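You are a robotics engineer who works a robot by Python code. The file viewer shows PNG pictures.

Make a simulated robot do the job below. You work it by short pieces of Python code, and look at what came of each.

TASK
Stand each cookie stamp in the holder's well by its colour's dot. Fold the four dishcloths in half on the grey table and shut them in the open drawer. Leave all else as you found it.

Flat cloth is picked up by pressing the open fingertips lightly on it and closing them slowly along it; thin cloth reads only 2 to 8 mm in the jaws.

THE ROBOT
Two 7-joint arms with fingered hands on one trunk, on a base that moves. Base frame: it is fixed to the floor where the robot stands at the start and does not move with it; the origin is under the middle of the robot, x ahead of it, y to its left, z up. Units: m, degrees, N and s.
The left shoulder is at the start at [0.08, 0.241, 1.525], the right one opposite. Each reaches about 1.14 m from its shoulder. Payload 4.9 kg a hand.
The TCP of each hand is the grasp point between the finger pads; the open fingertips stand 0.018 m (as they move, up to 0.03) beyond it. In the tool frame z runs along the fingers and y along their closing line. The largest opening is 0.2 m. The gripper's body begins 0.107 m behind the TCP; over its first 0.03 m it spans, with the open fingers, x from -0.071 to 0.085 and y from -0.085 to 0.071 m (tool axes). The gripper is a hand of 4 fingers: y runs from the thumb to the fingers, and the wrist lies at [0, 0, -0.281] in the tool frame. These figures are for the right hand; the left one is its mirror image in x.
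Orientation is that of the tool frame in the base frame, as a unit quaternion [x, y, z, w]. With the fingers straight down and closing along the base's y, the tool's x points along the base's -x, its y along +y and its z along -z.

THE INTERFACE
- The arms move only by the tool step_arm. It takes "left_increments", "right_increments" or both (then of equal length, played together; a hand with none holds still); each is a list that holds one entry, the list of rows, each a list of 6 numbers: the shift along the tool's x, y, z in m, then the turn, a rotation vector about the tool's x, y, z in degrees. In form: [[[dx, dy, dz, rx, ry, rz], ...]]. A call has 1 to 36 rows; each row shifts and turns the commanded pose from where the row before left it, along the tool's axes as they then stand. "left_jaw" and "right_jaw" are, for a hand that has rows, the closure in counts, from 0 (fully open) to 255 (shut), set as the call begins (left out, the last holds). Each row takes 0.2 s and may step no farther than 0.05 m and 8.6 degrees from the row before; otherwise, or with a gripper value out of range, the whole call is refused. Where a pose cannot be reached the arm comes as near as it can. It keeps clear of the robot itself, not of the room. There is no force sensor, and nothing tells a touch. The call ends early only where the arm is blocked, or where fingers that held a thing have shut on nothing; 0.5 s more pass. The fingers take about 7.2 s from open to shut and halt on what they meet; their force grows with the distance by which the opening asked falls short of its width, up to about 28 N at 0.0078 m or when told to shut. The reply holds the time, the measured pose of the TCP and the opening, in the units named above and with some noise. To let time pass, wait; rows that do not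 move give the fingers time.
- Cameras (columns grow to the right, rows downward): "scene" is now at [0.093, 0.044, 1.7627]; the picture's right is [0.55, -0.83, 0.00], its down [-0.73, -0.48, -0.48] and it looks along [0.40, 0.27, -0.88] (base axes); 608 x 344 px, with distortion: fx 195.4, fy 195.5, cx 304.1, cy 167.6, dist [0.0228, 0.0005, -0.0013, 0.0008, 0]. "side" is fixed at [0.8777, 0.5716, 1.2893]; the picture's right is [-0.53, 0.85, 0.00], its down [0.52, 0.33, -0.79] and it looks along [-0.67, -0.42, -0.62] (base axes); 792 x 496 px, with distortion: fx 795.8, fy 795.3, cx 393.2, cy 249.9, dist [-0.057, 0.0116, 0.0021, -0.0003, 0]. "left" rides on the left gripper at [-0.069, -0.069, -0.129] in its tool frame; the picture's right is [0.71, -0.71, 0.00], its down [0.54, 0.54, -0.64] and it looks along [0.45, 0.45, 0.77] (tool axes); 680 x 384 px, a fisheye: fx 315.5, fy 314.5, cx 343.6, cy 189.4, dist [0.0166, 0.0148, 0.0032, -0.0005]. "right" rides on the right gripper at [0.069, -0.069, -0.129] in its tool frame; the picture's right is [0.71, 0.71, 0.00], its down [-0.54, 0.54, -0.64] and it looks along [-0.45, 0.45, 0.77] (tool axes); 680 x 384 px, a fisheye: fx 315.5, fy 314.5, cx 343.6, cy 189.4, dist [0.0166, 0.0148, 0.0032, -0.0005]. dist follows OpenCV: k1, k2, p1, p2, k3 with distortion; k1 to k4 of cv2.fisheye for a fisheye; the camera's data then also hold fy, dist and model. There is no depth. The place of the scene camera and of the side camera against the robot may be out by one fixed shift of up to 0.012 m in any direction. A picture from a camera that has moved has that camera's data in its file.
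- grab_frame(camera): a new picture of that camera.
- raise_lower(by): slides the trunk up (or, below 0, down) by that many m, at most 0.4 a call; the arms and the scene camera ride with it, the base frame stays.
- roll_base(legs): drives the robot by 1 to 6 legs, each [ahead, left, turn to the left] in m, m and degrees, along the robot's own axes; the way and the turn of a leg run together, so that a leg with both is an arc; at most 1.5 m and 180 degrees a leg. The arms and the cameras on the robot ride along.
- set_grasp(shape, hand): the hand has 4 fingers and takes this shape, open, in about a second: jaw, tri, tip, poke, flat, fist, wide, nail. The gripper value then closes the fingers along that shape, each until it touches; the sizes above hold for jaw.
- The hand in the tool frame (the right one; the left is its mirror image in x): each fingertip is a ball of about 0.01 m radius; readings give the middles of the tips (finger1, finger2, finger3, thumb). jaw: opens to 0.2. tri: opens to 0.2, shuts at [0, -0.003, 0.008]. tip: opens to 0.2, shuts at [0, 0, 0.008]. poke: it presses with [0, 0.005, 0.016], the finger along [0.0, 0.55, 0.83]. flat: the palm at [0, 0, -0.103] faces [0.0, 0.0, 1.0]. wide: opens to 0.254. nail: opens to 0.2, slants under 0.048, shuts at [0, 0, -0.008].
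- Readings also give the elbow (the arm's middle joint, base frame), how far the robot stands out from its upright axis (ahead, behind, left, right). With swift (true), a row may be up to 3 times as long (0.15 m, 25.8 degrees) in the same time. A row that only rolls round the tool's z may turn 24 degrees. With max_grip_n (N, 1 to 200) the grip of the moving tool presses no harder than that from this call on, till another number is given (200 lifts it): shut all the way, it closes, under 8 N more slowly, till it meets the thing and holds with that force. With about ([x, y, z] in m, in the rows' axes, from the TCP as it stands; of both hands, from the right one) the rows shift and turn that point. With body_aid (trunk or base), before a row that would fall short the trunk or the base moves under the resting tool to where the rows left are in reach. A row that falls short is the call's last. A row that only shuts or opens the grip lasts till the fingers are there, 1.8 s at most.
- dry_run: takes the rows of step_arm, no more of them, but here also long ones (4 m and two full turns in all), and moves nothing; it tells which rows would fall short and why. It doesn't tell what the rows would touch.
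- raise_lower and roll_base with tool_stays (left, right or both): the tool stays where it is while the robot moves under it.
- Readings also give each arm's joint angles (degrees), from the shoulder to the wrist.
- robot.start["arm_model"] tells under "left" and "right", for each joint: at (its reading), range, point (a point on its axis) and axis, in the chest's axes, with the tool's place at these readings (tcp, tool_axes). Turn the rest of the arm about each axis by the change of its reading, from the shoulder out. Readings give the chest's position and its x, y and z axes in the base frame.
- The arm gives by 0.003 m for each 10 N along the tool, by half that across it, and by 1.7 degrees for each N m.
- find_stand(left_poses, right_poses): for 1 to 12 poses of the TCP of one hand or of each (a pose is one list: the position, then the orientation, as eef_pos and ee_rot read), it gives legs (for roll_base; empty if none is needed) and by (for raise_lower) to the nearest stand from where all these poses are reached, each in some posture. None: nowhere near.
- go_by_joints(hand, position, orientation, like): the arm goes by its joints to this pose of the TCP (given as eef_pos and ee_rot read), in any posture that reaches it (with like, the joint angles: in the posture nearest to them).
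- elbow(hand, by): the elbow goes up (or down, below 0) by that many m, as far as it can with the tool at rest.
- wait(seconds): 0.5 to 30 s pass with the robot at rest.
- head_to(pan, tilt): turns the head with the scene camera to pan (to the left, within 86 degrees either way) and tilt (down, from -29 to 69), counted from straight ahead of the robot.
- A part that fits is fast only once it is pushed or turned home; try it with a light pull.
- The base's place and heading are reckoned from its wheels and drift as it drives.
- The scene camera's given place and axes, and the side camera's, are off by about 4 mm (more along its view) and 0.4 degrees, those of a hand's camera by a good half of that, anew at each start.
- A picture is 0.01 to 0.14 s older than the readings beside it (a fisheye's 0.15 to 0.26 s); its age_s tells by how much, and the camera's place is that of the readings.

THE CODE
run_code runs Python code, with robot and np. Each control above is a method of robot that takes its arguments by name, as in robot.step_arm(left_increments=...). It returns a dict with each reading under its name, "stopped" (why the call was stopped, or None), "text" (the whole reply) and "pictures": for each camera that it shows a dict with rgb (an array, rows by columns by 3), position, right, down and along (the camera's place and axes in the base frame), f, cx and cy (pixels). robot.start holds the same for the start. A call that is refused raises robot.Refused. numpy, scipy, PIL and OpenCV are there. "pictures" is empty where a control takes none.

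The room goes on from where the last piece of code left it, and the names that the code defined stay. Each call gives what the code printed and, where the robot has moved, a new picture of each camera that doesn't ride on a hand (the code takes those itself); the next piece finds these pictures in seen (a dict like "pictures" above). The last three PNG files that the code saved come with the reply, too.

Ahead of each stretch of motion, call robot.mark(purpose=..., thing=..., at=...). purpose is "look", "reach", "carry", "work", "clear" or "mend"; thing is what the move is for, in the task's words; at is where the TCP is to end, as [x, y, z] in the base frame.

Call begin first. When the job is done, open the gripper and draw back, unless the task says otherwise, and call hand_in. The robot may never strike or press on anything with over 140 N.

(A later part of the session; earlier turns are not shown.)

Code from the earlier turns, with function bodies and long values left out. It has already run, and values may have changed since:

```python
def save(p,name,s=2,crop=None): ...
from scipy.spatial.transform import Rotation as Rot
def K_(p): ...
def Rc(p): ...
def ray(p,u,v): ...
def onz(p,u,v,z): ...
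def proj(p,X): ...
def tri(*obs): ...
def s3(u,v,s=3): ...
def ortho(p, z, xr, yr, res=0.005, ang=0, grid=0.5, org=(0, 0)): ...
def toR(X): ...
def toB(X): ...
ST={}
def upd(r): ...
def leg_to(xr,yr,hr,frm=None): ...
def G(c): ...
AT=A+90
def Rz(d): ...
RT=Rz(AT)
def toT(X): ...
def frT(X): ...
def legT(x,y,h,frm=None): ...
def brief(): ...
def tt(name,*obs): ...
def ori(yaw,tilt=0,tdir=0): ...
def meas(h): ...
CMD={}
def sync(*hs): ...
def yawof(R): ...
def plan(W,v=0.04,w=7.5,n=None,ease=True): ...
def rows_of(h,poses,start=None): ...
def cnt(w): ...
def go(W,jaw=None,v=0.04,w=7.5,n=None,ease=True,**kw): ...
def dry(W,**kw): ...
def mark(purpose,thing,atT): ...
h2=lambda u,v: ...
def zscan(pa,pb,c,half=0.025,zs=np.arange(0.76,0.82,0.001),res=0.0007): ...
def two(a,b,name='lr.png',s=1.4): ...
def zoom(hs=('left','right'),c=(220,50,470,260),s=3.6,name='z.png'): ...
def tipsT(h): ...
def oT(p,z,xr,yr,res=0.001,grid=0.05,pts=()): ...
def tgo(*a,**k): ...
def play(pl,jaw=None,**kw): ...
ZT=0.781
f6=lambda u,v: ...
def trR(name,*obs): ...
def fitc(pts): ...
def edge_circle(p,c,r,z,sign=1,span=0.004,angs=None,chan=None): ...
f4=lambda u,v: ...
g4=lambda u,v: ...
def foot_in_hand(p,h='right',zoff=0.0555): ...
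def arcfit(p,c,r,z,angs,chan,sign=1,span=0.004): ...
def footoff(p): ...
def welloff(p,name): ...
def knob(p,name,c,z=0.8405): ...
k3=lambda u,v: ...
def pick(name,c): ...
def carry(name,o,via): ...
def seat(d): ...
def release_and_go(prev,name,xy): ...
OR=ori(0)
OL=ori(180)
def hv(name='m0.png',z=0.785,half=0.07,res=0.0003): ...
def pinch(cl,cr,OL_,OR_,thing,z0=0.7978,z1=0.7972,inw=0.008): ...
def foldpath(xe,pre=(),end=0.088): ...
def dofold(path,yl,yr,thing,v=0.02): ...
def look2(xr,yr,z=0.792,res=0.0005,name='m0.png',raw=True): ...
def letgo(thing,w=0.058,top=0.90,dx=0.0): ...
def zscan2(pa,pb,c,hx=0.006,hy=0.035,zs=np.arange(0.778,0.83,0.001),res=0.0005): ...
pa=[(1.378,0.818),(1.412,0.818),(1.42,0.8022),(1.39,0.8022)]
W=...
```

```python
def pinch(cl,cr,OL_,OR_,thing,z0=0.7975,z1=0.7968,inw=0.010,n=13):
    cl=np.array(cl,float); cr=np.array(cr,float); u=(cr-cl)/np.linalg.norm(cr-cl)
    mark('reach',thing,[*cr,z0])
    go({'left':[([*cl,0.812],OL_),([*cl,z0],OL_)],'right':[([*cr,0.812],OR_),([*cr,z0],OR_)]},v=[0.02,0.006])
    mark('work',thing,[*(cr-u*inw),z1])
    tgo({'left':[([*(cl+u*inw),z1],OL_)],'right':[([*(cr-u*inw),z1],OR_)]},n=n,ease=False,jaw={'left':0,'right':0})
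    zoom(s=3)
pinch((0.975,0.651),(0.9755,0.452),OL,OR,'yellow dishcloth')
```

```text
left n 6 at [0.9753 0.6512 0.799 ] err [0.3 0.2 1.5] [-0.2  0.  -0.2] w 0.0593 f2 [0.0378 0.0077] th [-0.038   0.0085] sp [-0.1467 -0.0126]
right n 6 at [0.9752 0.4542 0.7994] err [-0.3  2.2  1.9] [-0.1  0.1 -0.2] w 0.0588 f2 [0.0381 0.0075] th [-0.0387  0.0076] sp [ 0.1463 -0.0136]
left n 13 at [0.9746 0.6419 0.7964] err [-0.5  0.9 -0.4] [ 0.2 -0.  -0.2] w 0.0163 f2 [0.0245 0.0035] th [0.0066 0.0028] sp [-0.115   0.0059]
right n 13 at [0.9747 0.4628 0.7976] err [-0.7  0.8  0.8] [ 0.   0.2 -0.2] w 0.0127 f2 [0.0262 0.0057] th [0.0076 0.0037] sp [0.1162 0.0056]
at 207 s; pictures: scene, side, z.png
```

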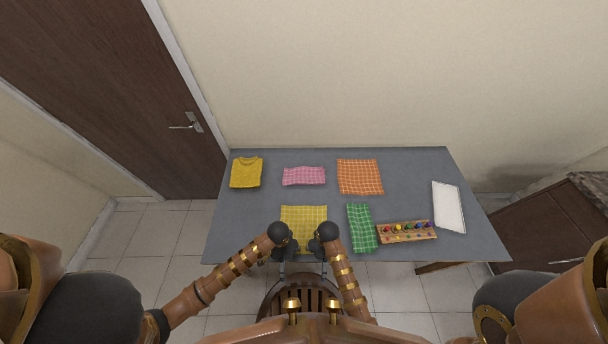

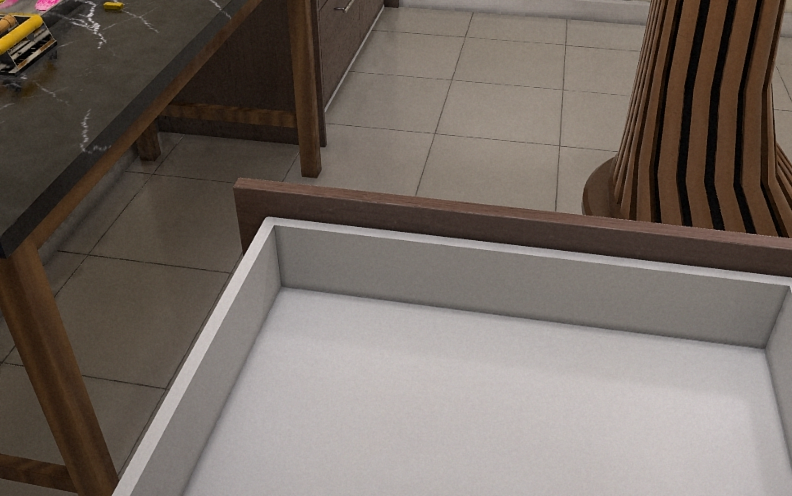

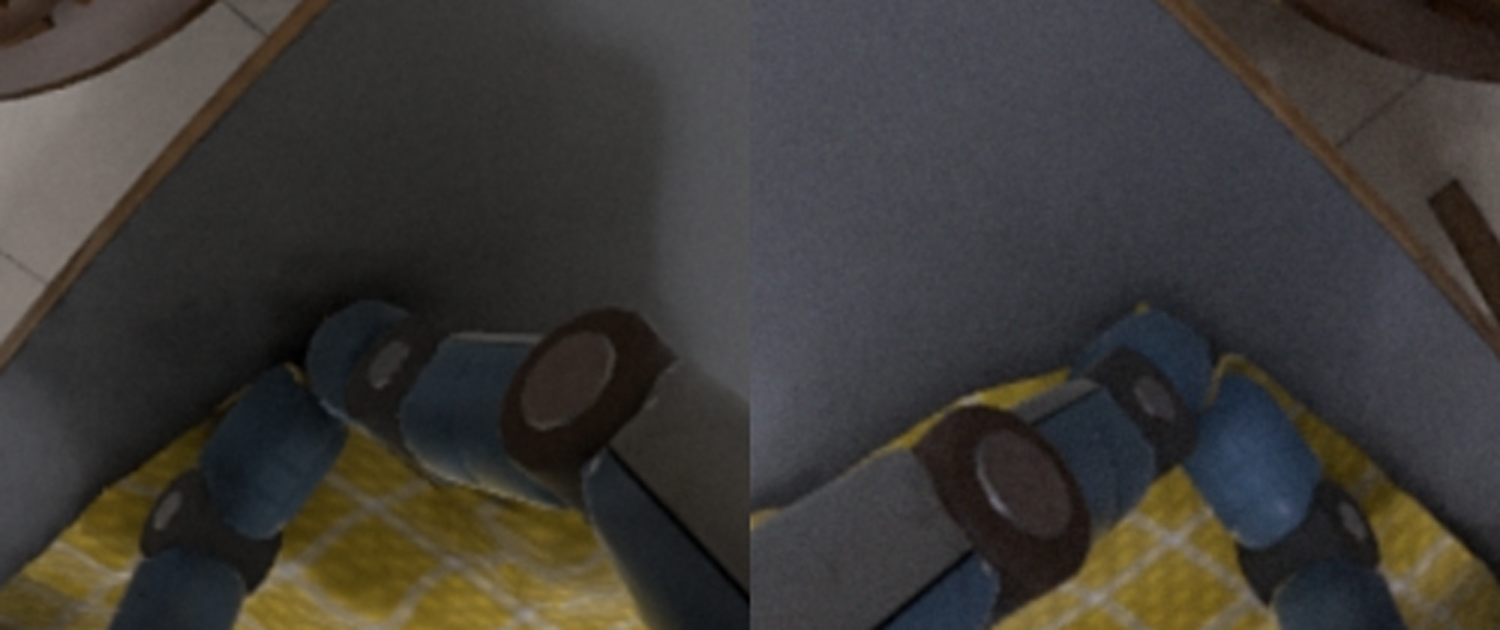

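```python
def dofold2(path,yl,yr,thing,v=0.02,yawl=180,yawr=0):
    mark('work','fold the '+thing,[path[-1][0],yr,ZT+0.006+path[-1][1]])
    tgo({'left':[([x,yl,ZT+0.006+h],ori(yawl,t_,0)) for x,h,t_ in path],'right':[([x,yr,ZT+0.006+h],ori(yawr,t_,0)) for x,h,t_ in path]},v=v)
xe=1.213
dofold2([(0.98,0.04,0),(xe-0.205,0.082,2),(xe-0.165,0.10,6),(xe-0.128,0.10,10),(xe-0.103,0.068,10),(xe-0.098,0.03,7)],0.643,0.460,'yellow dishcloth',v=[0.012,0.02,0.02,0.02,0.02,0.016])
look2((1.04,1.28),(0.39,0.73),z=0.788)
```

```text
left n 16 at [1.1147 0.6438 0.8152] err [-0.3  0.8 -1.8] [ 0.2 -0.  -0. ] w 0.0137 f2 [0.0262 0.0063] th [0.0079 0.0047] sp [-0.115   0.0059]
right n 16 at [1.1145 0.4616 0.8165] err [-0.5  1.6 -0.5] [ 0.1 -0.1 -0.1] w 0.0127 f2 [0.0262 0.0057] th [0.0076 0.0037] sp [0.1162 0.0056]
at 212 s; pictures: scene, side, m0.png, lr.png
```

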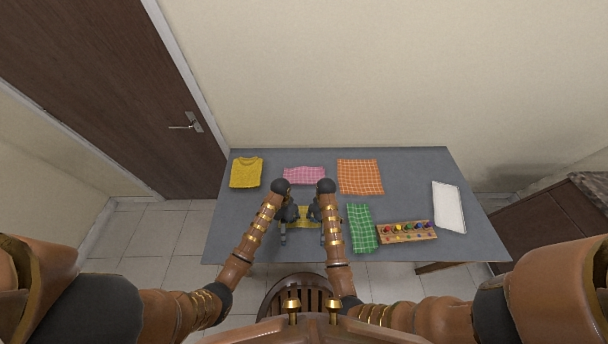

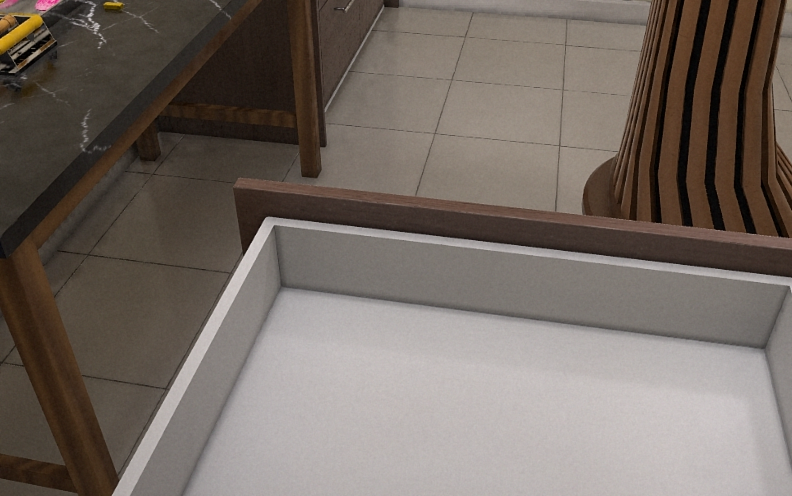

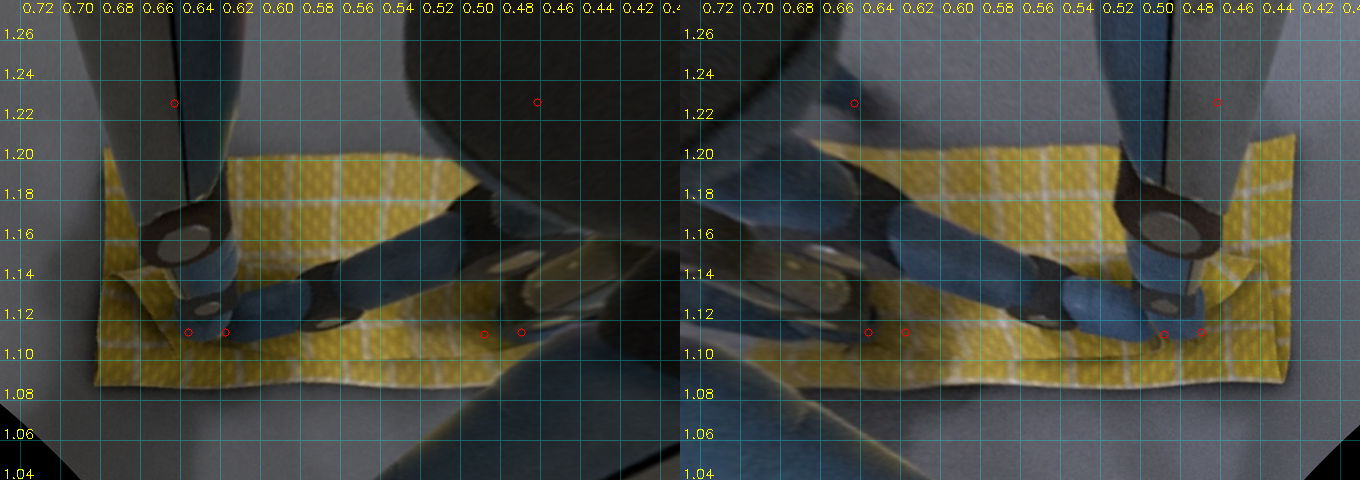

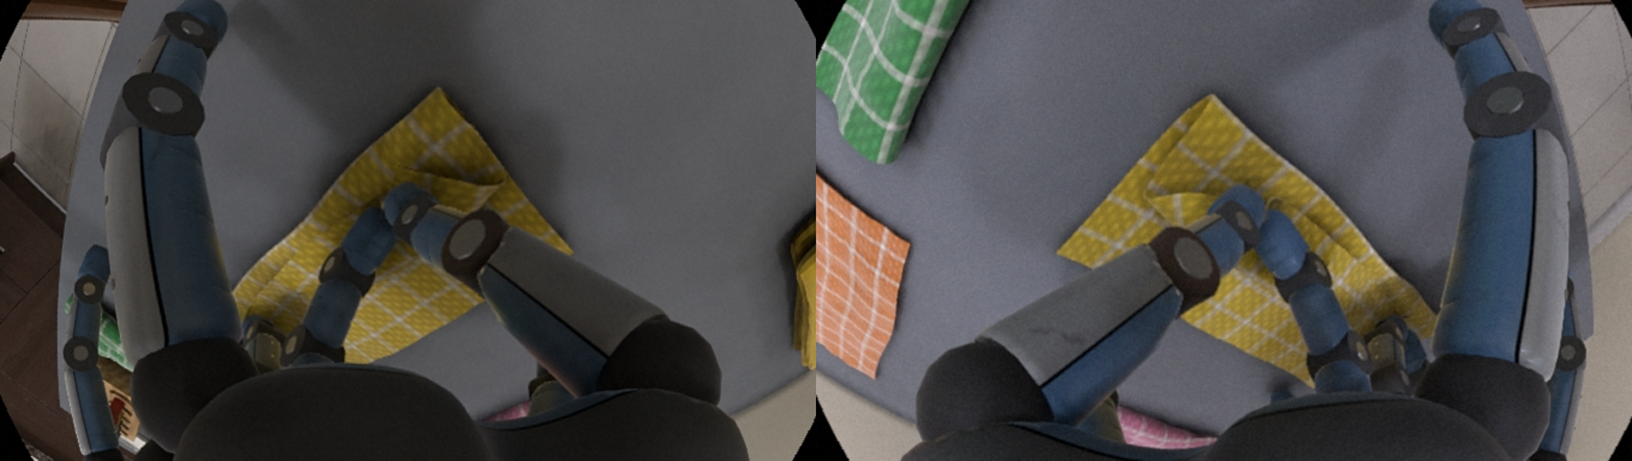

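```python
def letgo2(thing,w=0.04,top=0.865):
    pl,pr=CMD['left'][0],CMD['right'][0]; u=(pl-pr)/np.linalg.norm(pl-pr); Rl,Rr=CMD['left'][1],CMD['right'][1]; f=np.array([1.,0,0])
    st=[(0.003,0.004,pl[2]+0.008),(0.006,0.012,pl[2]+0.028),(0.008,0.01,top)]
    mark('clear',thing,[pr[0],pr[1],top])
    tgo({'left':[([*(pl+u*a_+f*b_)[:2],z],Rl) for a_,b_,z in st],'right':[([*(pr-u*a_+f*b_)[:2],z],Rr) for a_,b_,z in st]},v=[0.004,0.012,0.015],jaw={'left':w,'right':w})
letgo2('yellow dishcloth')
look2((1.04,1.28),(0.39,0.73),z=0.788)
```

```text
left n 8 at [1.1249 0.6513 0.8639] err [-0.1  0.3 -1.1] [ 0.1 -0.1 -0.1] w 0.0398 f2 [0.031  0.0091] th [-0.0299  0.0082] sp [-0.1457 -0.0129]
right n 8 at [1.1255 0.4535 0.8644] err [ 0.5  1.5 -0.6] [ 0.1 -0.3 -0.1] w 0.0398 f2 [0.0307 0.0076] th [-0.0302  0.0075] sp [ 0.1464 -0.0142]
at 215 s; pictures: scene, side, m0.png, lr.png
```

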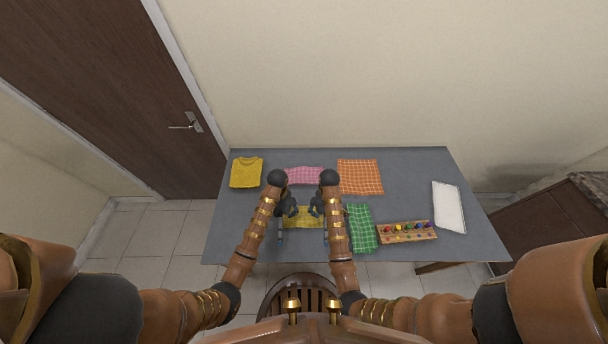

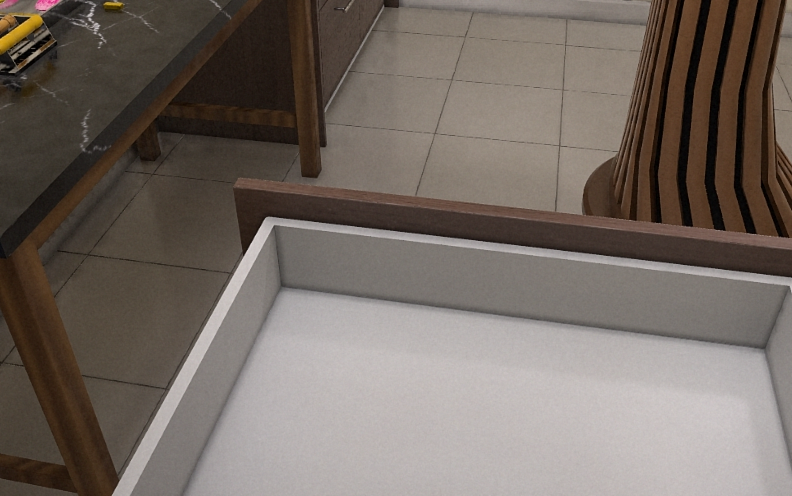

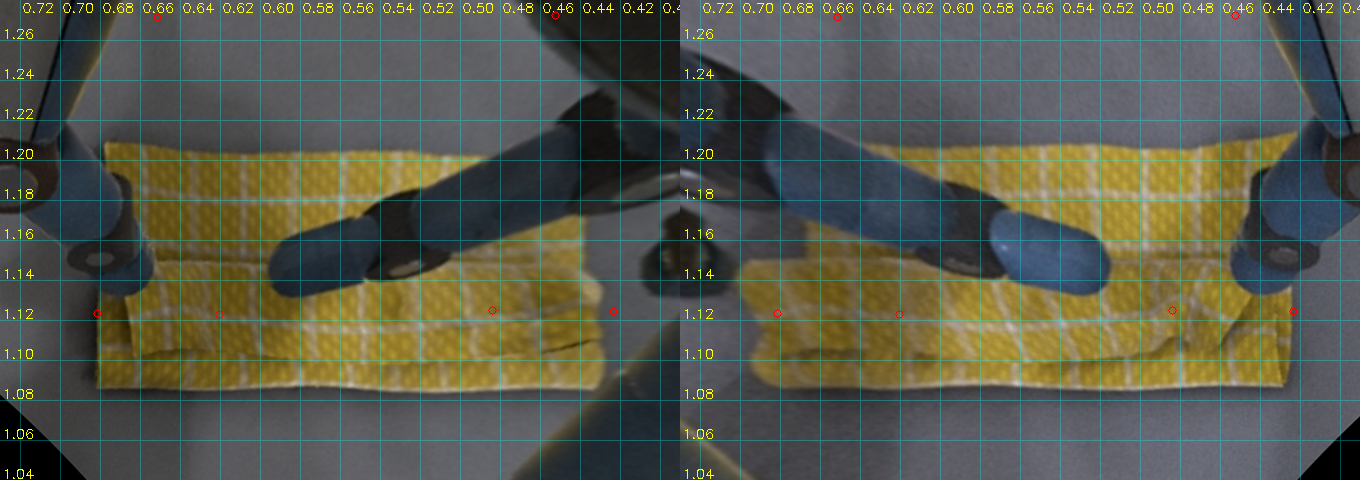

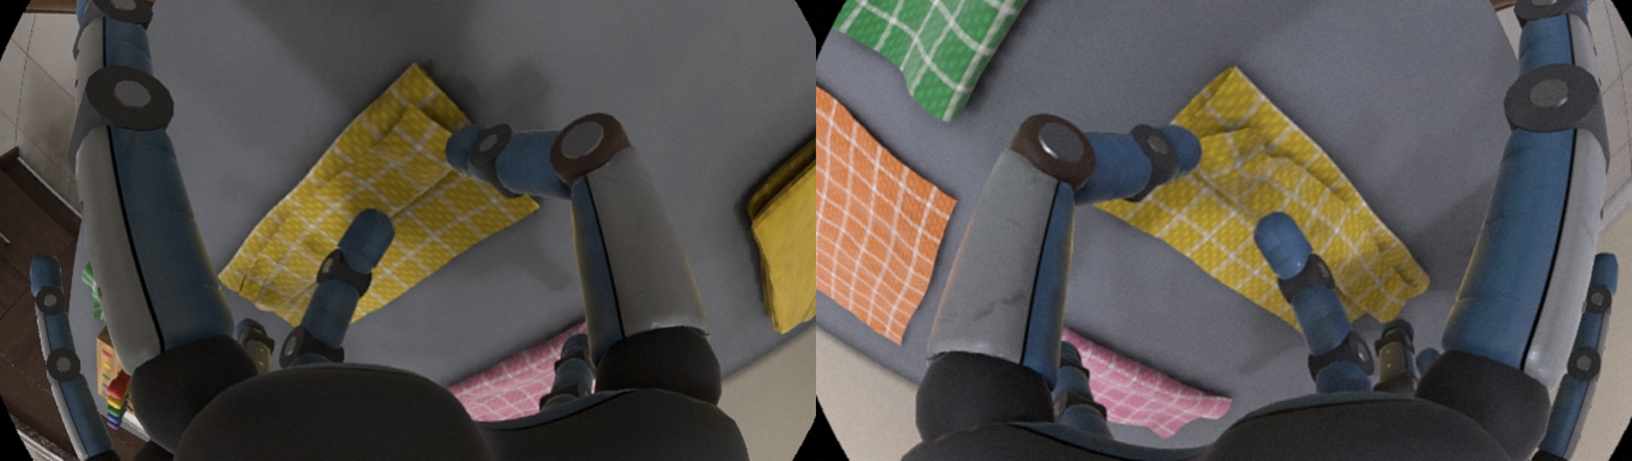

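```python
def stroke(x0,yl,yr,thing,xend,ztop=0.875,yawl=180,yawr=0):
    mark('work','fold the '+thing,[x0+0.10,yr,0.82])
    pa=[(x0,0.83),(x0,0.8063),(x0+0.058,0.8063),(x0+0.083,0.810),(x0+0.103,0.82),(x0+0.10,0.85),(xend,ztop)]
    tgo({'left':[([x,yl,z+0.0005],ori(yawl)) for x,z in pa],'right':[([x,yr,z],ori(yawr)) for x,z in pa]},v=[0.018,0.01,0.01,0.008,0.008,0.02,0.03],jaw={'left':0.032,'right':0.032})
stroke(1.087,0.642,0.479,'yellow dishcloth',1.16,0.89)
look2((1.04,1.28),(0.39,0.73),z=0.786)
```

```text
left n 22 at [1.1606 0.6419 0.889 ] err [ 0.6 -0.1 -1.5] [0.3 0.  0. ] w 0.0314 f2 [0.0266 0.0082] th [-0.025   0.0081] sp [-0.1457 -0.0129]
right n 22 at [1.1612 0.4807 0.8896] err [ 1.2  1.7 -0.4] [ 0.1  0.1 -0.2] w 0.0336 f2 [0.0263 0.0075] th [-0.0265  0.0086] sp [ 0.1464 -0.0142]
at 220 s; pictures: scene, side, m0.png, lr.png
```

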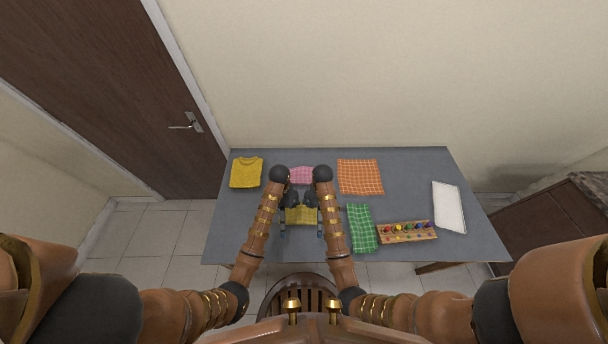

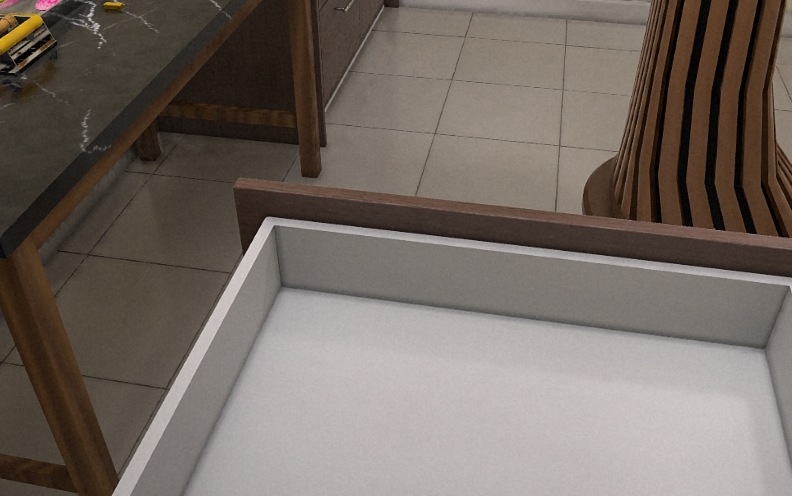

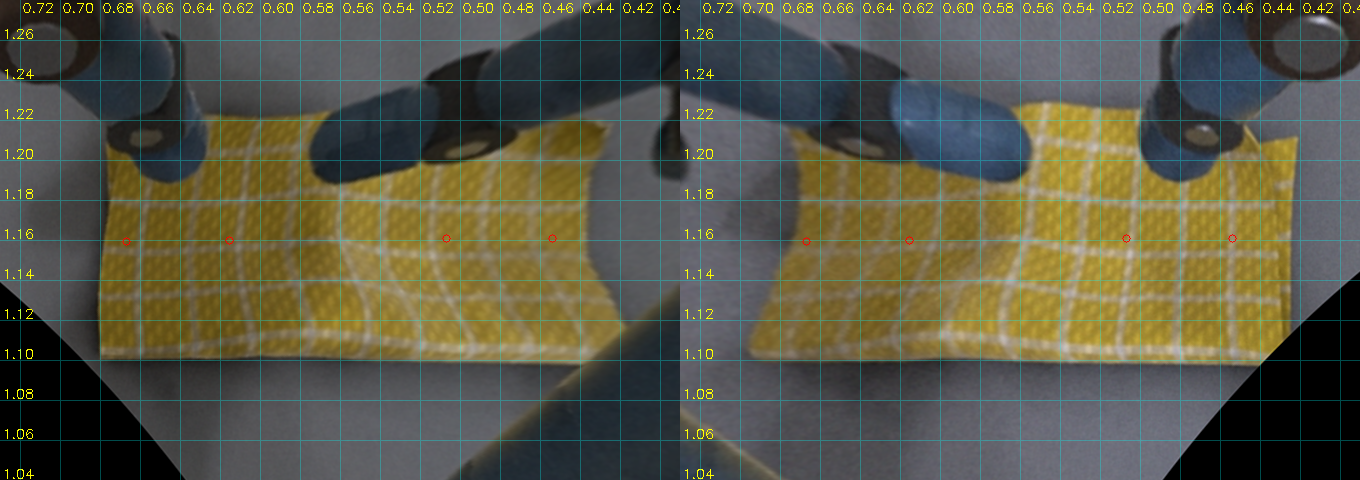

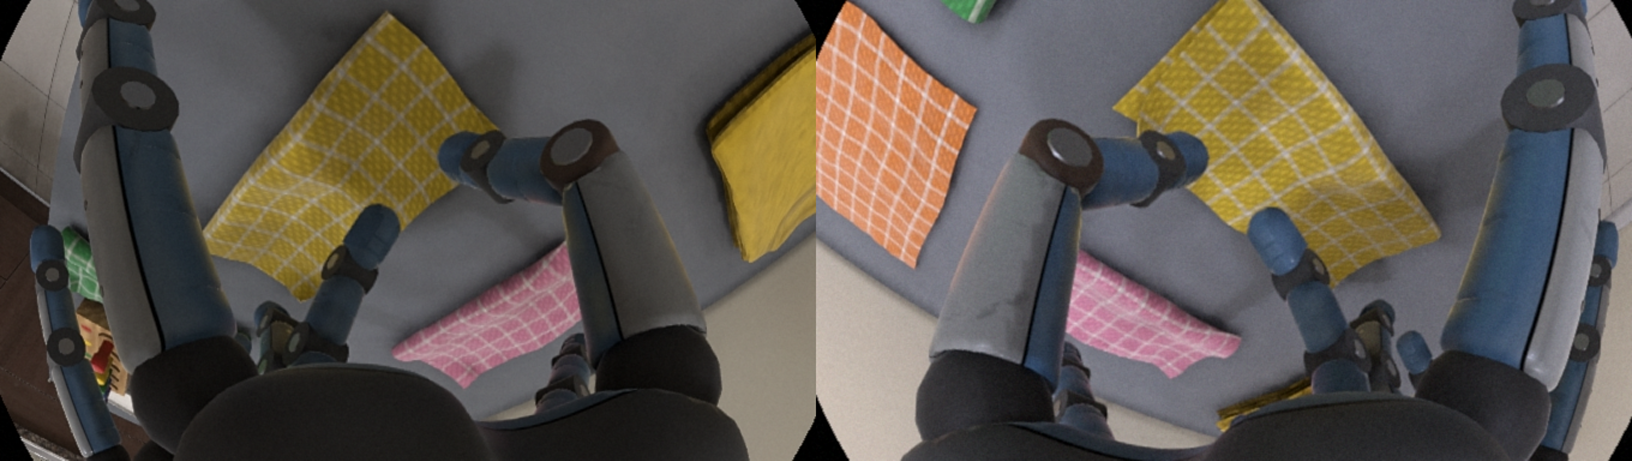

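```python
mark('reach','orange dishcloth',[1.288,0.118,0.80])
upd(robot.roll_base(legs=[legT(0.655,0.22,0)])); sync(); brief()
OL2=ori(170,4,-10)
go({'left':[([1.25,0.316,0.88],OL2),([1.292,0.316,0.845],OL2)],'right':[([1.25,0.122,0.88],OR),([1.288,0.118,0.845],OR)]},v=0.025,jaw={'left':0.058,'right':0.058})
hv(res=0.0002)
```

```text
left T [1.1577 0.3222 0.889 ] w 0.0314 tip q [-87.5, 0.7, 69.0, 108.6, -1.1, -108.9, -71.9] elbT [0.77 0.44 1.08]
right T [1.1582 0.1608 0.89  ] w 0.0336 tip q [79.7, -12.1, -92.7, 107.3, -12.5, -107.4, -80.5] elbT [0.76 0.08 1.09]
base T [0.651 0.222] 0.4 chest z 1.5237 t 221.8
left n 8 at [1.2716 0.3152 0.8685] err [-20.4  -0.8  23.5] [-0.2  0.   0. ] w 0.0576 f2 [0.0391 0.0081] th [-0.0385  0.008 ] sp [-0.1457 -0.0129]
right n 8 at [1.2512 0.1194 0.8793] err [-36.8   1.4  34.3] [-0.1 -0.1  0. ] w 0.0595 f2 [0.0388 0.0073] th [-0.038   0.0076] sp [ 0.1464 -0.0142]
at 226 s; pictures: scene, side, m0.png
```

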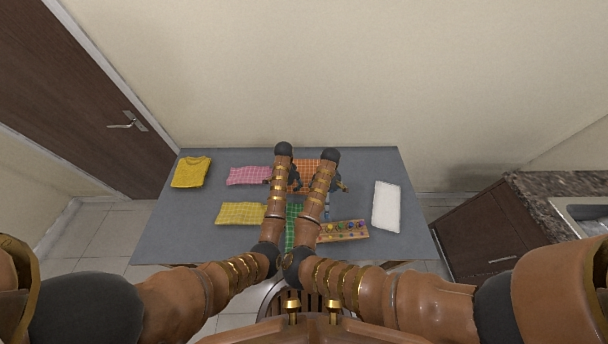

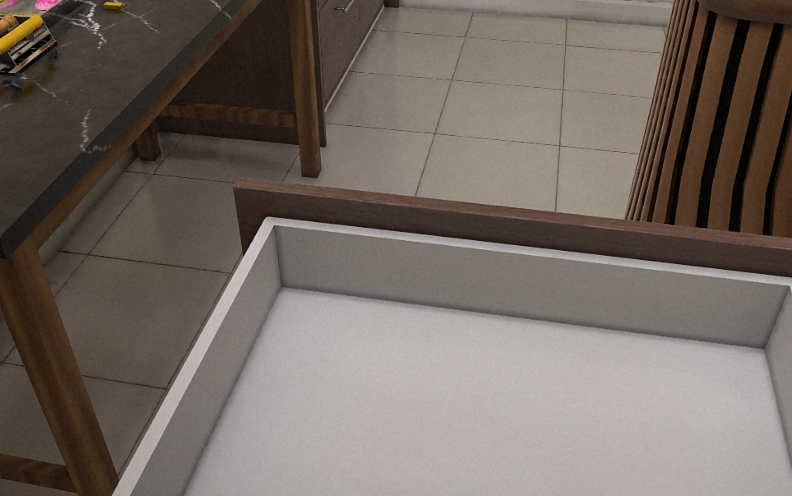

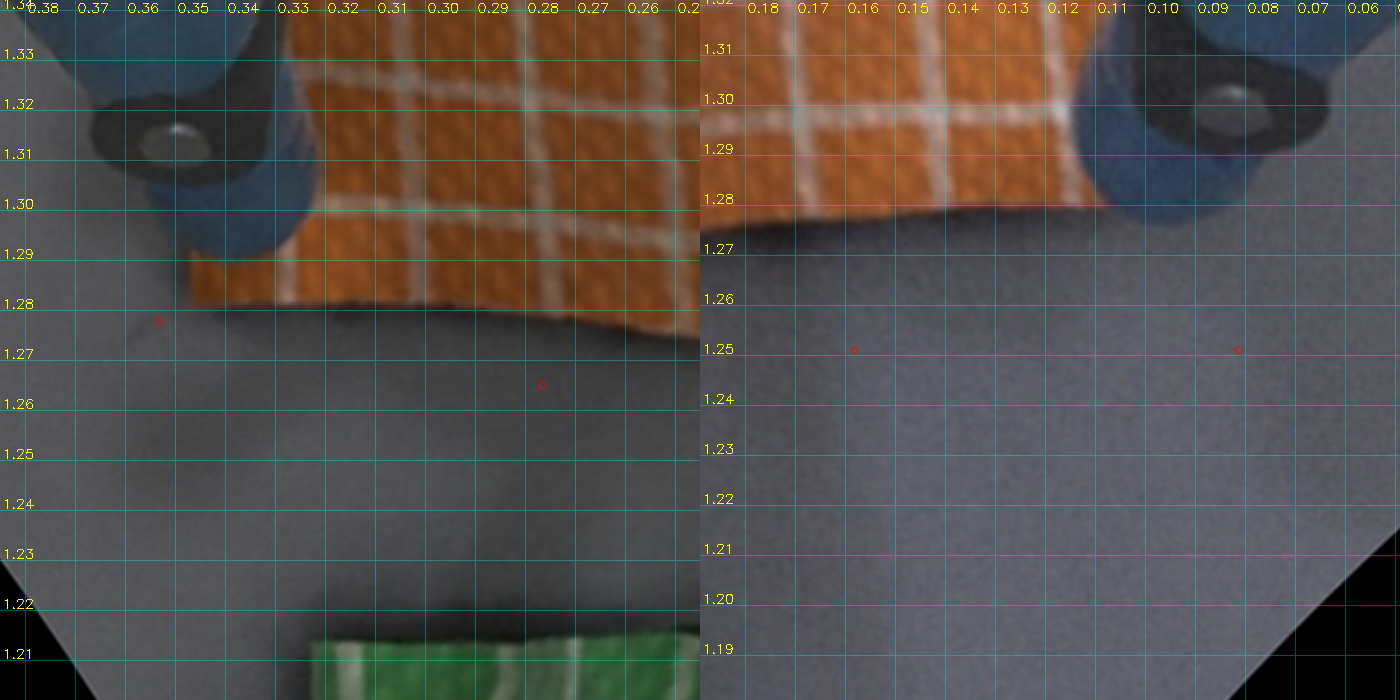

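```python
brief()
AM=robot.start['arm_model']
def fk(h,q):
    m=AM[h]; R=np.eye(3); t=np.zeros(3); pts=[]
    for i in range(7):
        p=np.array(m['point'][i]); ax=np.array(m['axis'][i]); ax/=np.linalg.norm(ax)
        pts.append(R@p+t)
        Ri=Rot.from_rotvec(ax*np.radians(q[i]-m['at'][i])).as_matrix()
        t=R@(p-Ri@p)+t; R=R@Ri
    Cx=np.array(ST['chest axes']).T; c=np.array(ST['chest position'])
    f=lambda v:toT(Cx@v+c)
    return f(R@np.array(m['tcp'])+t), RT.T@Cx@R@np.array(m['tool_axes']).T, np.array([f(v) for v in pts])
from scipy.optimize import least_squares
def ik(h,p,R,q0,q1=None):
    rg=np.array(AM[h]['range'])
    def res(q):
        a,b,_=fk(h,q); e=np.r_[(a-p)*1000,np.degrees(Rot.from_matrix(R.T@b).as_rotvec())*3]
        return np.r_[e,(q[0]-q1)*0.5 if q1 is not None else 0,(q-q0)*0.002]
    s=least_squares(res,np.clip(q0,rg[:,0]+.1,rg[:,1]-.1),bounds=(rg[:,0],rg[:,1])); return s.x,np.abs(s.fun[:6]).max()
for h,sg in (('left',-1),('right',1)):
    q=np.array(ST[h+'_joint angles']); a,b,pts=fk(h,q); print(h,a,meas(h)[0],pts[3])
    p,R=meas(h); q0=q.copy()
    for q1 in (90,75,60,45,30,15,0,-15):
        q0,e=ik(h,p,R,q0,sg*q1); print('  ',q0.round(0),round(e,1),fk(h,q0)[2][3].round(3))
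```

```text
left T [1.2716 0.3152 0.8685] w 0.0576 tip q [-46.5, 19.7, 41.3, 86.1, -13.5, -104.6, -95.9] elbT [0.88 0.35 1.11]
right T [1.2512 0.1194 0.8793] w 0.0595 tip q [106.0, -38.0, -89.1, 94.9, -38.0, -93.1, -109.5] elbT [0.85 0.23 1.17]
base T [0.653 0.221] 0.3 chest z 1.5237 t 225.5
left [1.2704 0.3134 0.8704] [1.2716 0.3152 0.8685] [0.8778 0.349  1.1131]
   [ -67.   43.   90.   86.  -45.  -90. -121.] 1.6 [0.893 0.193 1.199]
   [ -67.   44.   90.   86.  -46.  -90. -121.] 0.6 [0.896 0.193 1.2  ]
   [ -60.   27.   65.   86.  -26. -101. -106.] 0.0 [0.877 0.288 1.134]
   [ -45.   20.   40.   86.  -13. -105.  -96.] 0.0 [0.88  0.352 1.113]
   [ -30.   17.   19.   86.   -5. -105.  -90.] 0.0 [0.885 0.389 1.107]
   [ -15.   16.   -0.   86.    1. -106.  -85.] 0.0 [0.892 0.418 1.106]
   [  -0.   17.  -19.   86.    7. -105.  -80.] 0.0 [0.901 0.447 1.107]
   [  15.   20.  -40.   86.   14. -104.  -74.] 0.0 [0.914 0.482 1.113]
right [1.2495 0.1179 0.8802] [1.2512 0.1194 0.8793] [0.8502 0.2313 1.1707]
   [ 106.  -37.  -90.   95.  -37.  -93. -108.] 1.3 [0.847 0.227 1.166]
   [ 105.  -36.  -90.   95.  -37.  -93. -108.] 2.6 [0.843 0.225 1.164]
   [ 104.  -36.  -90.   96.  -36.  -93. -107.] 3.8 [0.84  0.223 1.161]
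   [ 104.  -35.  -90.   96.  -36.  -93. -107.] 5.1 [0.836 0.22  1.159]
   [ 103.  -35.  -90.   96.  -35.  -93. -106.] 6.5 [0.832 0.218 1.156]
   [ 102.  -34.  -90.   97.  -34.  -93. -106.] 7.9 [0.828 0.215 1.153]
   [ 101.  -33.  -90.   97.  -34.  -93. -105.] 9.4 [0.824 0.212 1.15 ]
   [ 101.  -33.  -90.   98.  -33.  -93. -105.] 10.9 [0.82  0.208 1.147]
at 226 s; pictures: none, as the robot has not moved
```

```python
def ikE(h,p,R,q0,ey):
    """posture with the elbow at a given sideways offset (robot frame) from the middle"""
    rg=np.array(AM[h]['range']); b=ST['robot x, y, heading']; bp=toT([b[0],b[1],0]); lf=Rz(b[2]-AT)@np.array([0,1.,0])
    def res(q):
        a,b_,pts=fk(h,q); e=np.r_[(a-p)*1000,np.degrees(Rot.from_matrix(R.T@b_).as_rotvec())*3]
        return np.r_[e,((pts[3]-bp)@lf-ey)*100,(q-q0)*0.003]
    s=least_squares(res,np.clip(q0,rg[:,0]+.1,rg[:,1]-.1),bounds=(rg[:,0],rg[:,1])); return s.x,np.abs(s.fun[:6]).max()
def jpath(h,q1):
    q0=np.array(ST[h+'_joint angles']); o=[]
    for s_ in np.linspace(0,1,9):
        a,R,_=fk(h,q0+(q1-q0)*s_); o.append(np.r_[a,np.degrees(np.arccos(-R[2,2]))].round(3))
    return np.array(o)
tR=(np.array([1.288,0.118,0.87]),OR); tL=(np.array([1.292,0.316,0.865]),OL2)
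for ey in (-0.2,-0.28,-0.36):
    q,e=ikE('right',*tR,np.array([50,20,-60,90,20,-100,-60.]),ey); print(ey,q.round(0),e,fk('right',q)[2][3]); 
print(jpath('right',q))
qR=ikE('right',*tR,np.array([50,20,-60,90,20,-100,-60.]),-0.28)[0]; print(jpath('right',qR))
qL,e=ikE('left',*tL,np.array([-30,-20,40,90,20,-100,-60.]),0.28); print(qL.round(0),e); print(jpath('left',qL))
```

```text
-0.2 [ -17.   15.    4.   87.   -1. -102.  -77.] 0.000282312413043312 [0.8871 0.0226 1.1025]
-0.28 [  21.   20.  -46.   87.   14. -101.  -63.] 6.776495041207974e-05 [ 0.9139 -0.0572  1.1121]
-0.36 [ 37.  33. -77.  87.  32. -95. -49.] 8.955360120410984e-05 [ 0.9606 -0.1369  1.1512]
code76:12: RuntimeWarning: invalid value encountered in arccos
  a,R,_=fk(h,q0+(q1-q0)*s_); o.append(np.r_[a,np.degrees(np.arccos(-R[2,2]))].round(3))
[[1.249 0.118 0.88    nan]
 [1.207 0.129 0.831 1.156]
 [1.175 0.123 0.793 2.231]
 [1.158 0.107 0.769 2.975]
 [1.158 0.088 0.759 3.322]
 [1.175 0.073 0.765 3.217]
 [1.206 0.07  0.785 2.625]
 [1.247 0.083 0.82  1.526]
 [1.288 0.118 0.87    nan]]
[[ 1.249  0.118  0.88     nan]
 [ 1.184  0.13   0.822  4.085]
 [ 1.135  0.118  0.779  7.263]
 [ 1.109  0.092  0.753  9.284]
 [ 1.109  0.063  0.744 10.046]
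 [ 1.134  0.043  0.751  9.487]
 [ 1.179  0.041  0.775  7.594]
 [ 1.234  0.065  0.815  4.398]
 [ 1.288  0.118  0.87     nan]]
[  20.   25.  -49.   82.   20. -101.  -71.] 0.000222199776605798
[[1.27  0.313 0.87  3.868]
 [1.296 0.298 0.889 1.435]
 [1.316 0.287 0.904 1.727]
 [1.329 0.28  0.914 2.81 ]
 [1.336 0.279 0.918 3.203]
 [1.336 0.281 0.915 2.776]
 [1.329 0.288 0.904 1.576]
 [1.315 0.3   0.888 1.221]
 [1.292 0.316 0.865 3.985]]
at 226 s; pictures: none, as the robot has not moved
```

```python
mark('mend','orange dishcloth (elbows in each other\'s way)',list(meas('right')[0]))
r=upd(robot.elbow(hand='right',by=-0.08)); print(r['text'][-300:]); brief()
```

```text
an: row 1
trunk travel left (down, up): [-0.542, 0.298]
robot x, y, heading: [-0.4453, 0.5261, 111.8]
stands out: [0.78, 0.3, 0.35, 0.34]
chest position: [-0.4471, 0.5311, 1.524]
chest axes: [[-0.3705, 0.9288, -0.0037], [-0.9288, -0.3705, -0.0002], [-0.0015, 0.0033, 1.0]]
head pan, tilt: [0.0, 55.0]
left T [1.2714 0.3149 0.8686] w 0.0576 tip q [-46.5, 19.7, 41.3, 86.0, -13.4, -104.6, -95.9] elbT [0.88 0.35 1.11]
right T [1.251  0.1201 0.8788] w 0.0595 tip q [106.0, -36.5, -90.6, 94.7, -36.7, -93.9, -108.1] elbT [0.85 0.23 1.16]
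base T [0.653 0.221] 0.3 chest z 1.524 t 226.1
at 226 s; pictures: scene, side
```

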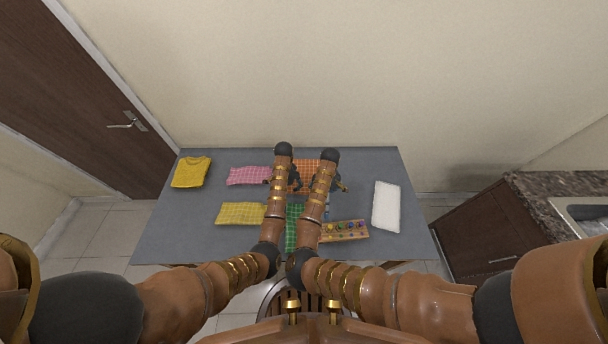

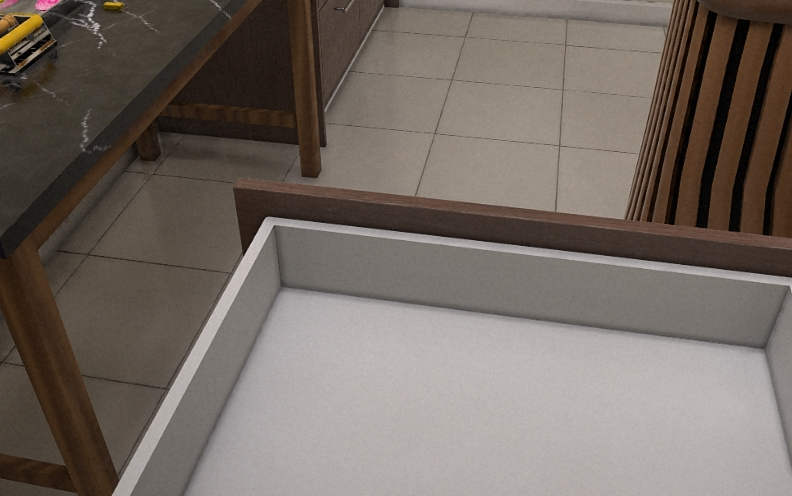

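```python
print(r['text'][:0]); 
best=[]
for tx,ty,tz in [(1.3,0.08,0.95),(1.3,0.08,1.0),(1.3,0.08,1.05),(1.35,0.08,1.0),(1.3,0.0,1.0),(1.35,0.1,1.05)]:
  for ey in (-0.36,-0.42,-0.48):
    q,e=ikE('right',np.array([tx,ty,tz]),OR,np.array([40,30,-80,90,30,-100,-50.]),ey)
    if e>0.5: continue
    jp=np.nan_to_num(jpath('right',q)); print((tx,ty,tz),ey,q.round(0),'min z',jp[:,2].min(),'min x',jp[:,0].min(),'max y',jp[:,1].max(),'tilt',jp[:,3].max())
```

```text
(1.3, 0.08, 0.95) -0.36 [  37.   31.  -66.   95.   29. -106.  -55.] min z 0.785 min x 1.148 max y 0.118 tilt 6.096
(1.3, 0.08, 0.95) -0.42 [ 42.  43. -82.  95.  43. -99. -44.] min z 0.789 min x 1.175 max y 0.118 tilt 1.39
(1.3, 0.08, 0.95) -0.48 [  40.   68. -107.   95.   66.  -76.  -28.] min z 0.788 min x 1.212 max y 0.118 tilt 7.153
(1.3, 0.08, 1.0) -0.36 [  35.   33.  -62.   99.   31. -112.  -54.] min z 0.794 min x 1.144 max y 0.118 tilt 6.91
(1.3, 0.08, 1.0) -0.42 [  41.   44.  -78.   99.   44. -105.  -43.] min z 0.798 min x 1.172 max y 0.118 tilt 2.25
(1.3, 0.08, 1.0) -0.48 [ 42.  63. -97.  99.  62. -88. -30.] min z 0.8 min x 1.206 max y 0.118 tilt 4.93
(1.3, 0.08, 1.05) -0.36 [  36.   39.  -65.  102.   39. -115.  -48.] min z 0.804 min x 1.152 max y 0.118 tilt 5.774
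(1.3, 0.08, 1.05) -0.42 [  39.   45.  -74.  102.   46. -110.  -42.] min z 0.806 min x 1.168 max y 0.118 tilt 3.175
(1.3, 0.08, 1.05) -0.48 [ 42.  62. -91. 102.  63. -95. -31.] min z 0.809 min x 1.202 max y 0.118 tilt 3.61
(1.35, 0.08, 1.0) -0.36 [  30.   38.  -60.   90.   34. -108.  -54.] min z 0.77 min x 1.137 max y 0.118 tilt 8.764
(1.35, 0.08, 1.0) -0.42 [ 36.  51. -79.  90.  50. -99. -44.] min z 0.774 min x 1.167 max y 0.118 tilt 3.451
(1.35, 0.08, 1.0) -0.48 [  36.   72. -103.   90.   72.  -78.  -32.] min z 0.774 min x 1.203 max y 0.118 tilt 4.521
(1.3, 0.0, 1.0) -0.36 [  40.   28.  -56.  101.   25. -115.  -66.] min z 0.795 min x 1.137 max y 0.118 tilt 8.304
(1.3, 0.0, 1.0) -0.42 [  47.   36.  -70.  101.   36. -110.  -57.] min z 0.801 min x 1.162 max y 0.118 tilt 4.519
(1.3, 0.0, 1.0) -0.48 [  51.   48.  -84.  101.   49. -101.  -47.] min z 0.804 min x 1.188 max y 0.118 tilt 0.452
(1.35, 0.1, 1.05) -0.36 [  28.   42.  -59.   93.   38. -112.  -50.] min z 0.777 min x 1.138 max y 0.118 tilt 8.869
(1.35, 0.1, 1.05) -0.42 [  34.   55.  -78.   93.   54. -102.  -39.] min z 0.781 min x 1.17 max y 0.118 tilt 3.251
(1.35, 0.1, 1.05) -0.48 [  35.   76. -100.   93.   75.  -81.  -30.] min z 0.782 min x 1.206 max y 0.118 tilt 4.366
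at 226 s; pictures: none, as the robot has not moved
```

```python
def jp2(h,q0,q1):
    o=[]
    for s_ in np.linspace(0,1,11):
        a,R,pts=fk(h,q0+(q1-q0)*s_); o.append(np.r_[a,np.degrees(np.arccos(min(1,-R[2,2]))),pts[3]])
    return np.array(o)
qc=np.array(ST['right_joint angles']); rg=np.array(AM['right']['range'])
qF=ikE('right',np.array([1.288,0.10,0.92]),OR,np.array([40,30,-80,90,30,-100,-50.]),-0.36)[0]
def cost(qm):
    a=jp2('right',qc,qm); b=jp2('right',qm,qF); c=np.vstack([a,b])
    return np.r_[np.maximum(0,0.875-a[:,2])*3000,np.maximum(0,0.91-b[:,2])*3000,np.maximum(0,c[:,1]-0.125)*2000,np.maximum(0,c[:,0]-1.40)*1000,c[:,3]*0.5,(qm-(qc+qF)/2)*0.1,(yawof(fk('right',qm)[1]))*0.5]
s=least_squares(cost,(qc+qF)/2,bounds=(rg[:,0]+3,rg[:,1]-3)); qM=s.x
print(qF.round(0),qM.round(0)); print(jp2('right',qc,qM).round(3)); print(jp2('right',qM,qF).round(3))
```

```text
[  37.   31.  -71.   93.   30. -103.  -52.] [  56.  -19.  -60.  126.  -19. -112.  -95.]
[[1.25  0.118 0.879 0.    0.848 0.223 1.165]
 [1.223 0.121 0.876 0.799 0.824 0.219 1.156]
 [1.198 0.121 0.875 1.521 0.801 0.213 1.147]
 [1.176 0.119 0.876 1.949 0.78  0.205 1.139]
 [1.156 0.115 0.88  2.102 0.761 0.195 1.131]
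 [1.14  0.11  0.886 1.986 0.743 0.182 1.124]
 [1.126 0.103 0.894 1.608 0.728 0.169 1.117]
 [1.115 0.097 0.905 0.964 0.716 0.154 1.111]
 [1.106 0.091 0.917 0.    0.706 0.138 1.105]
 [1.1   0.085 0.932 0.875 0.698 0.122 1.1  ]
 [1.096 0.081 0.949 2.22  0.693 0.105 1.095]]
[[ 1.096  0.081  0.949  2.22   0.693  0.105  1.095]
 [ 1.12   0.087  0.94   3.428  0.711  0.074  1.086]
 [ 1.142  0.093  0.932  4.229  0.732  0.043  1.079]
 [ 1.163  0.098  0.925  4.64   0.754  0.013  1.076]
 [ 1.182  0.103  0.919  4.689  0.779 -0.015  1.076]
 [ 1.2    0.105  0.915  4.416  0.805 -0.041  1.08 ]
 [ 1.217  0.107  0.911  3.864  0.833 -0.065  1.087]
 [ 1.234  0.107  0.91   3.085  0.862 -0.087  1.097]
 [ 1.252  0.106  0.911  2.132  0.892 -0.106  1.111]
 [ 1.269  0.103  0.914  1.049  0.922 -0.123  1.127]
 [ 1.288  0.1    0.92   0.     0.952 -0.137  1.146]]
at 226 s; pictures: none, as the robot has not moved
```

```python
def play(pl,jaw=None,**kw):
    N=len(next(iter(pl.values()))); r=None
    for i in range(0,N,36):
        args=dict(kw)
        for h in pl:
            args[h+'_increments']=[rows_of(h,pl[h][i:i+36])]
            if jaw and h in jaw and i==0: args[h+'_jaw']=cnt(jaw[h])
        r=upd(robot.step_arm(**args))
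        for h in pl: CMD[h]=pl[h][min(i+35,N-1)]
        bad=any(np.linalg.norm(meas(h)[0]-CMD[h][0])>0.009 for h in pl)
        if r['stopped'] or bad:
            print([l for l in r['text'].split('\n') if 'short' in l or 'stop' in l or 'row' in l]); brief(); sync(*pl); raise RuntimeError('stopped')
    for h in pl:
        p,R=meas(h); ft=np.array(ST[h+'_fingertips'])
        print(h,'n',N,'at',p.round(4),'err',((p-CMD[h][0])*1000).round(1),np.degrees(Rot.from_matrix(R@CMD[h][1].T).as_rotvec()).round(1),'w',ST[h+'_gripper_width'],'f2',ft[1,1:],'th',ft[3,1:],'q',np.round(ST[h+'_joint angles']).astype(int))
    return r
sync()
go({'right':[([1.22,0.11,0.92],OR),([1.11,0.07,0.945],OR)]},v=0.03)
qc=np.array(ST['right_joint angles'])
qF=ikE('right',np.array([1.288,0.11,0.91]),OR,np.array([40,30,-80,90,30,-100,-50.]),-0.33)[0]
print(qF.round(0)); print(jp2('right',qc,qF).round(3)[::2])
```

```text
right n 8 at [1.1103 0.0694 0.9454] err [ 0.3 -0.6  0.4] [0.4 0.  0.1] w 0.0595 f2 [0.0388 0.0073] th [-0.038   0.0076] q [  82  -36  -68  123  -34 -105 -118]
[  33.   27.  -63.   92.   24. -103.  -56.]
[[ 1.109  0.067  0.946  0.399  0.736  0.233  1.154]
 [ 1.127  0.073  0.903  1.229  0.72   0.147  1.108]
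 [ 1.151  0.073  0.874  1.41   0.736  0.057  1.082]
 [ 1.186  0.073  0.862  0.965  0.783 -0.022  1.077]
 [ 1.233  0.083  0.873  0.359  0.854 -0.079  1.094]
 [ 1.288  0.11   0.91   0.     0.939 -0.107  1.133]]
at 228 s; pictures: scene, side
```

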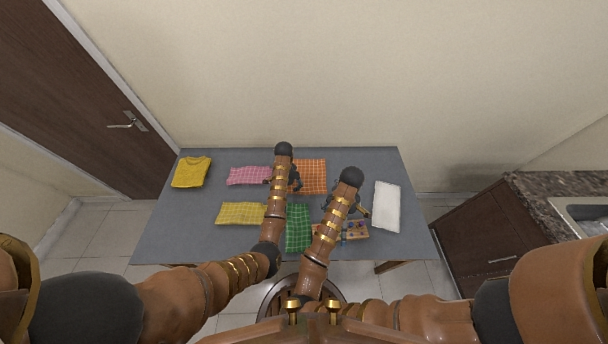

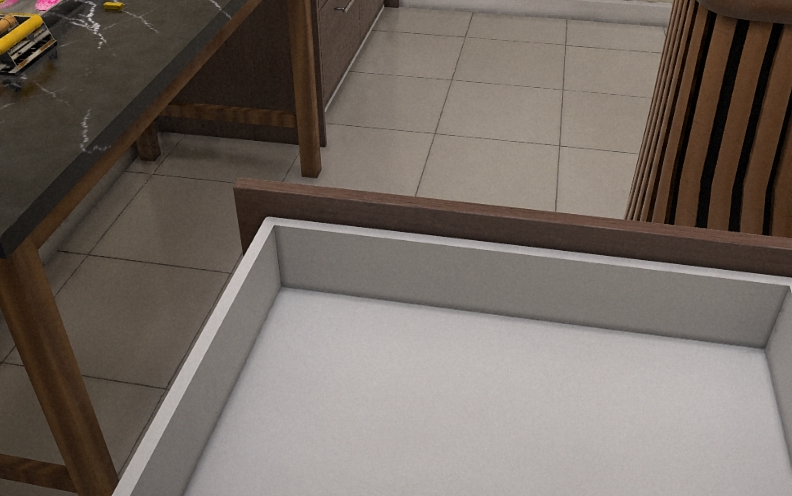

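```python
res_=[]
for tx,tz,ey in [(1.25,0.98,-0.33),(1.25,0.98,-0.38),(1.22,0.97,-0.36),(1.2,0.96,-0.36),(1.22,1.0,-0.40)]:
    q,e=ikE('right',np.array([tx,0.10,tz]),OR,np.array([40,30,-80,90,30,-100,-50.]),ey); j=jp2('right',qc,q)
    print(tx,tz,ey,q.round(0),round(e,2),'min z',j[:,2].min().round(3),'at x',j[j[:,2].argmin(),0].round(3)); res_.append((tx,tz,q,j[:,2].min(),e))
def gbj(h,p,R,q):
    r=upd(robot.go_by_joints(hand=h,position=[float(x) for x in frT(p)],orientation=[float(x) for x in Rot.from_matrix(RT@R).as_quat()],like=[float(x) for x in q])); sync(h); return r
tx,tz,q,mz,e=res_[2]
if mz>0.885 and e<0.5:
    gbj('right',[tx,0.10,tz],OR,q); brief()
```

```text
1.25 0.98 -0.33 [  36.   24.  -62.  105.   23. -115.  -56.] 0.0 min z 0.907 at x 1.141
1.25 0.98 -0.38 [  42.   32.  -75.  105.   33. -110.  -47.] 0.0 min z 0.921 at x 1.17
1.22 0.97 -0.36 [  46.   25.  -76.  109.   27. -113.  -50.] 0.0 min z 0.927 at x 1.161
1.2 0.96 -0.36 [  51.   23.  -80.  111.   25. -113.  -51.] 0.0 min z 0.935 at x 1.164
1.22 1.0 -0.4 [  47.   34.  -81.  111.   36. -112.  -42.] 0.0 min z 0.94 at x 1.148
left T [1.2714 0.3141 0.8685] w 0.0576 tip q [-46.6, 19.7, 41.3, 86.1, -13.4, -104.7, -95.9] elbT [0.88 0.35 1.11]
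right T [1.22   0.1004 0.97  ] w 0.0595 tip q [46.6, 25.3, -76.1, 109.3, 27.1, -113.1, -50.4] elbT [ 0.9  -0.14  1.12]
base T [0.653 0.221] 0.3 chest z 1.5233 t 233.3
at 233 s; pictures: scene, side
```

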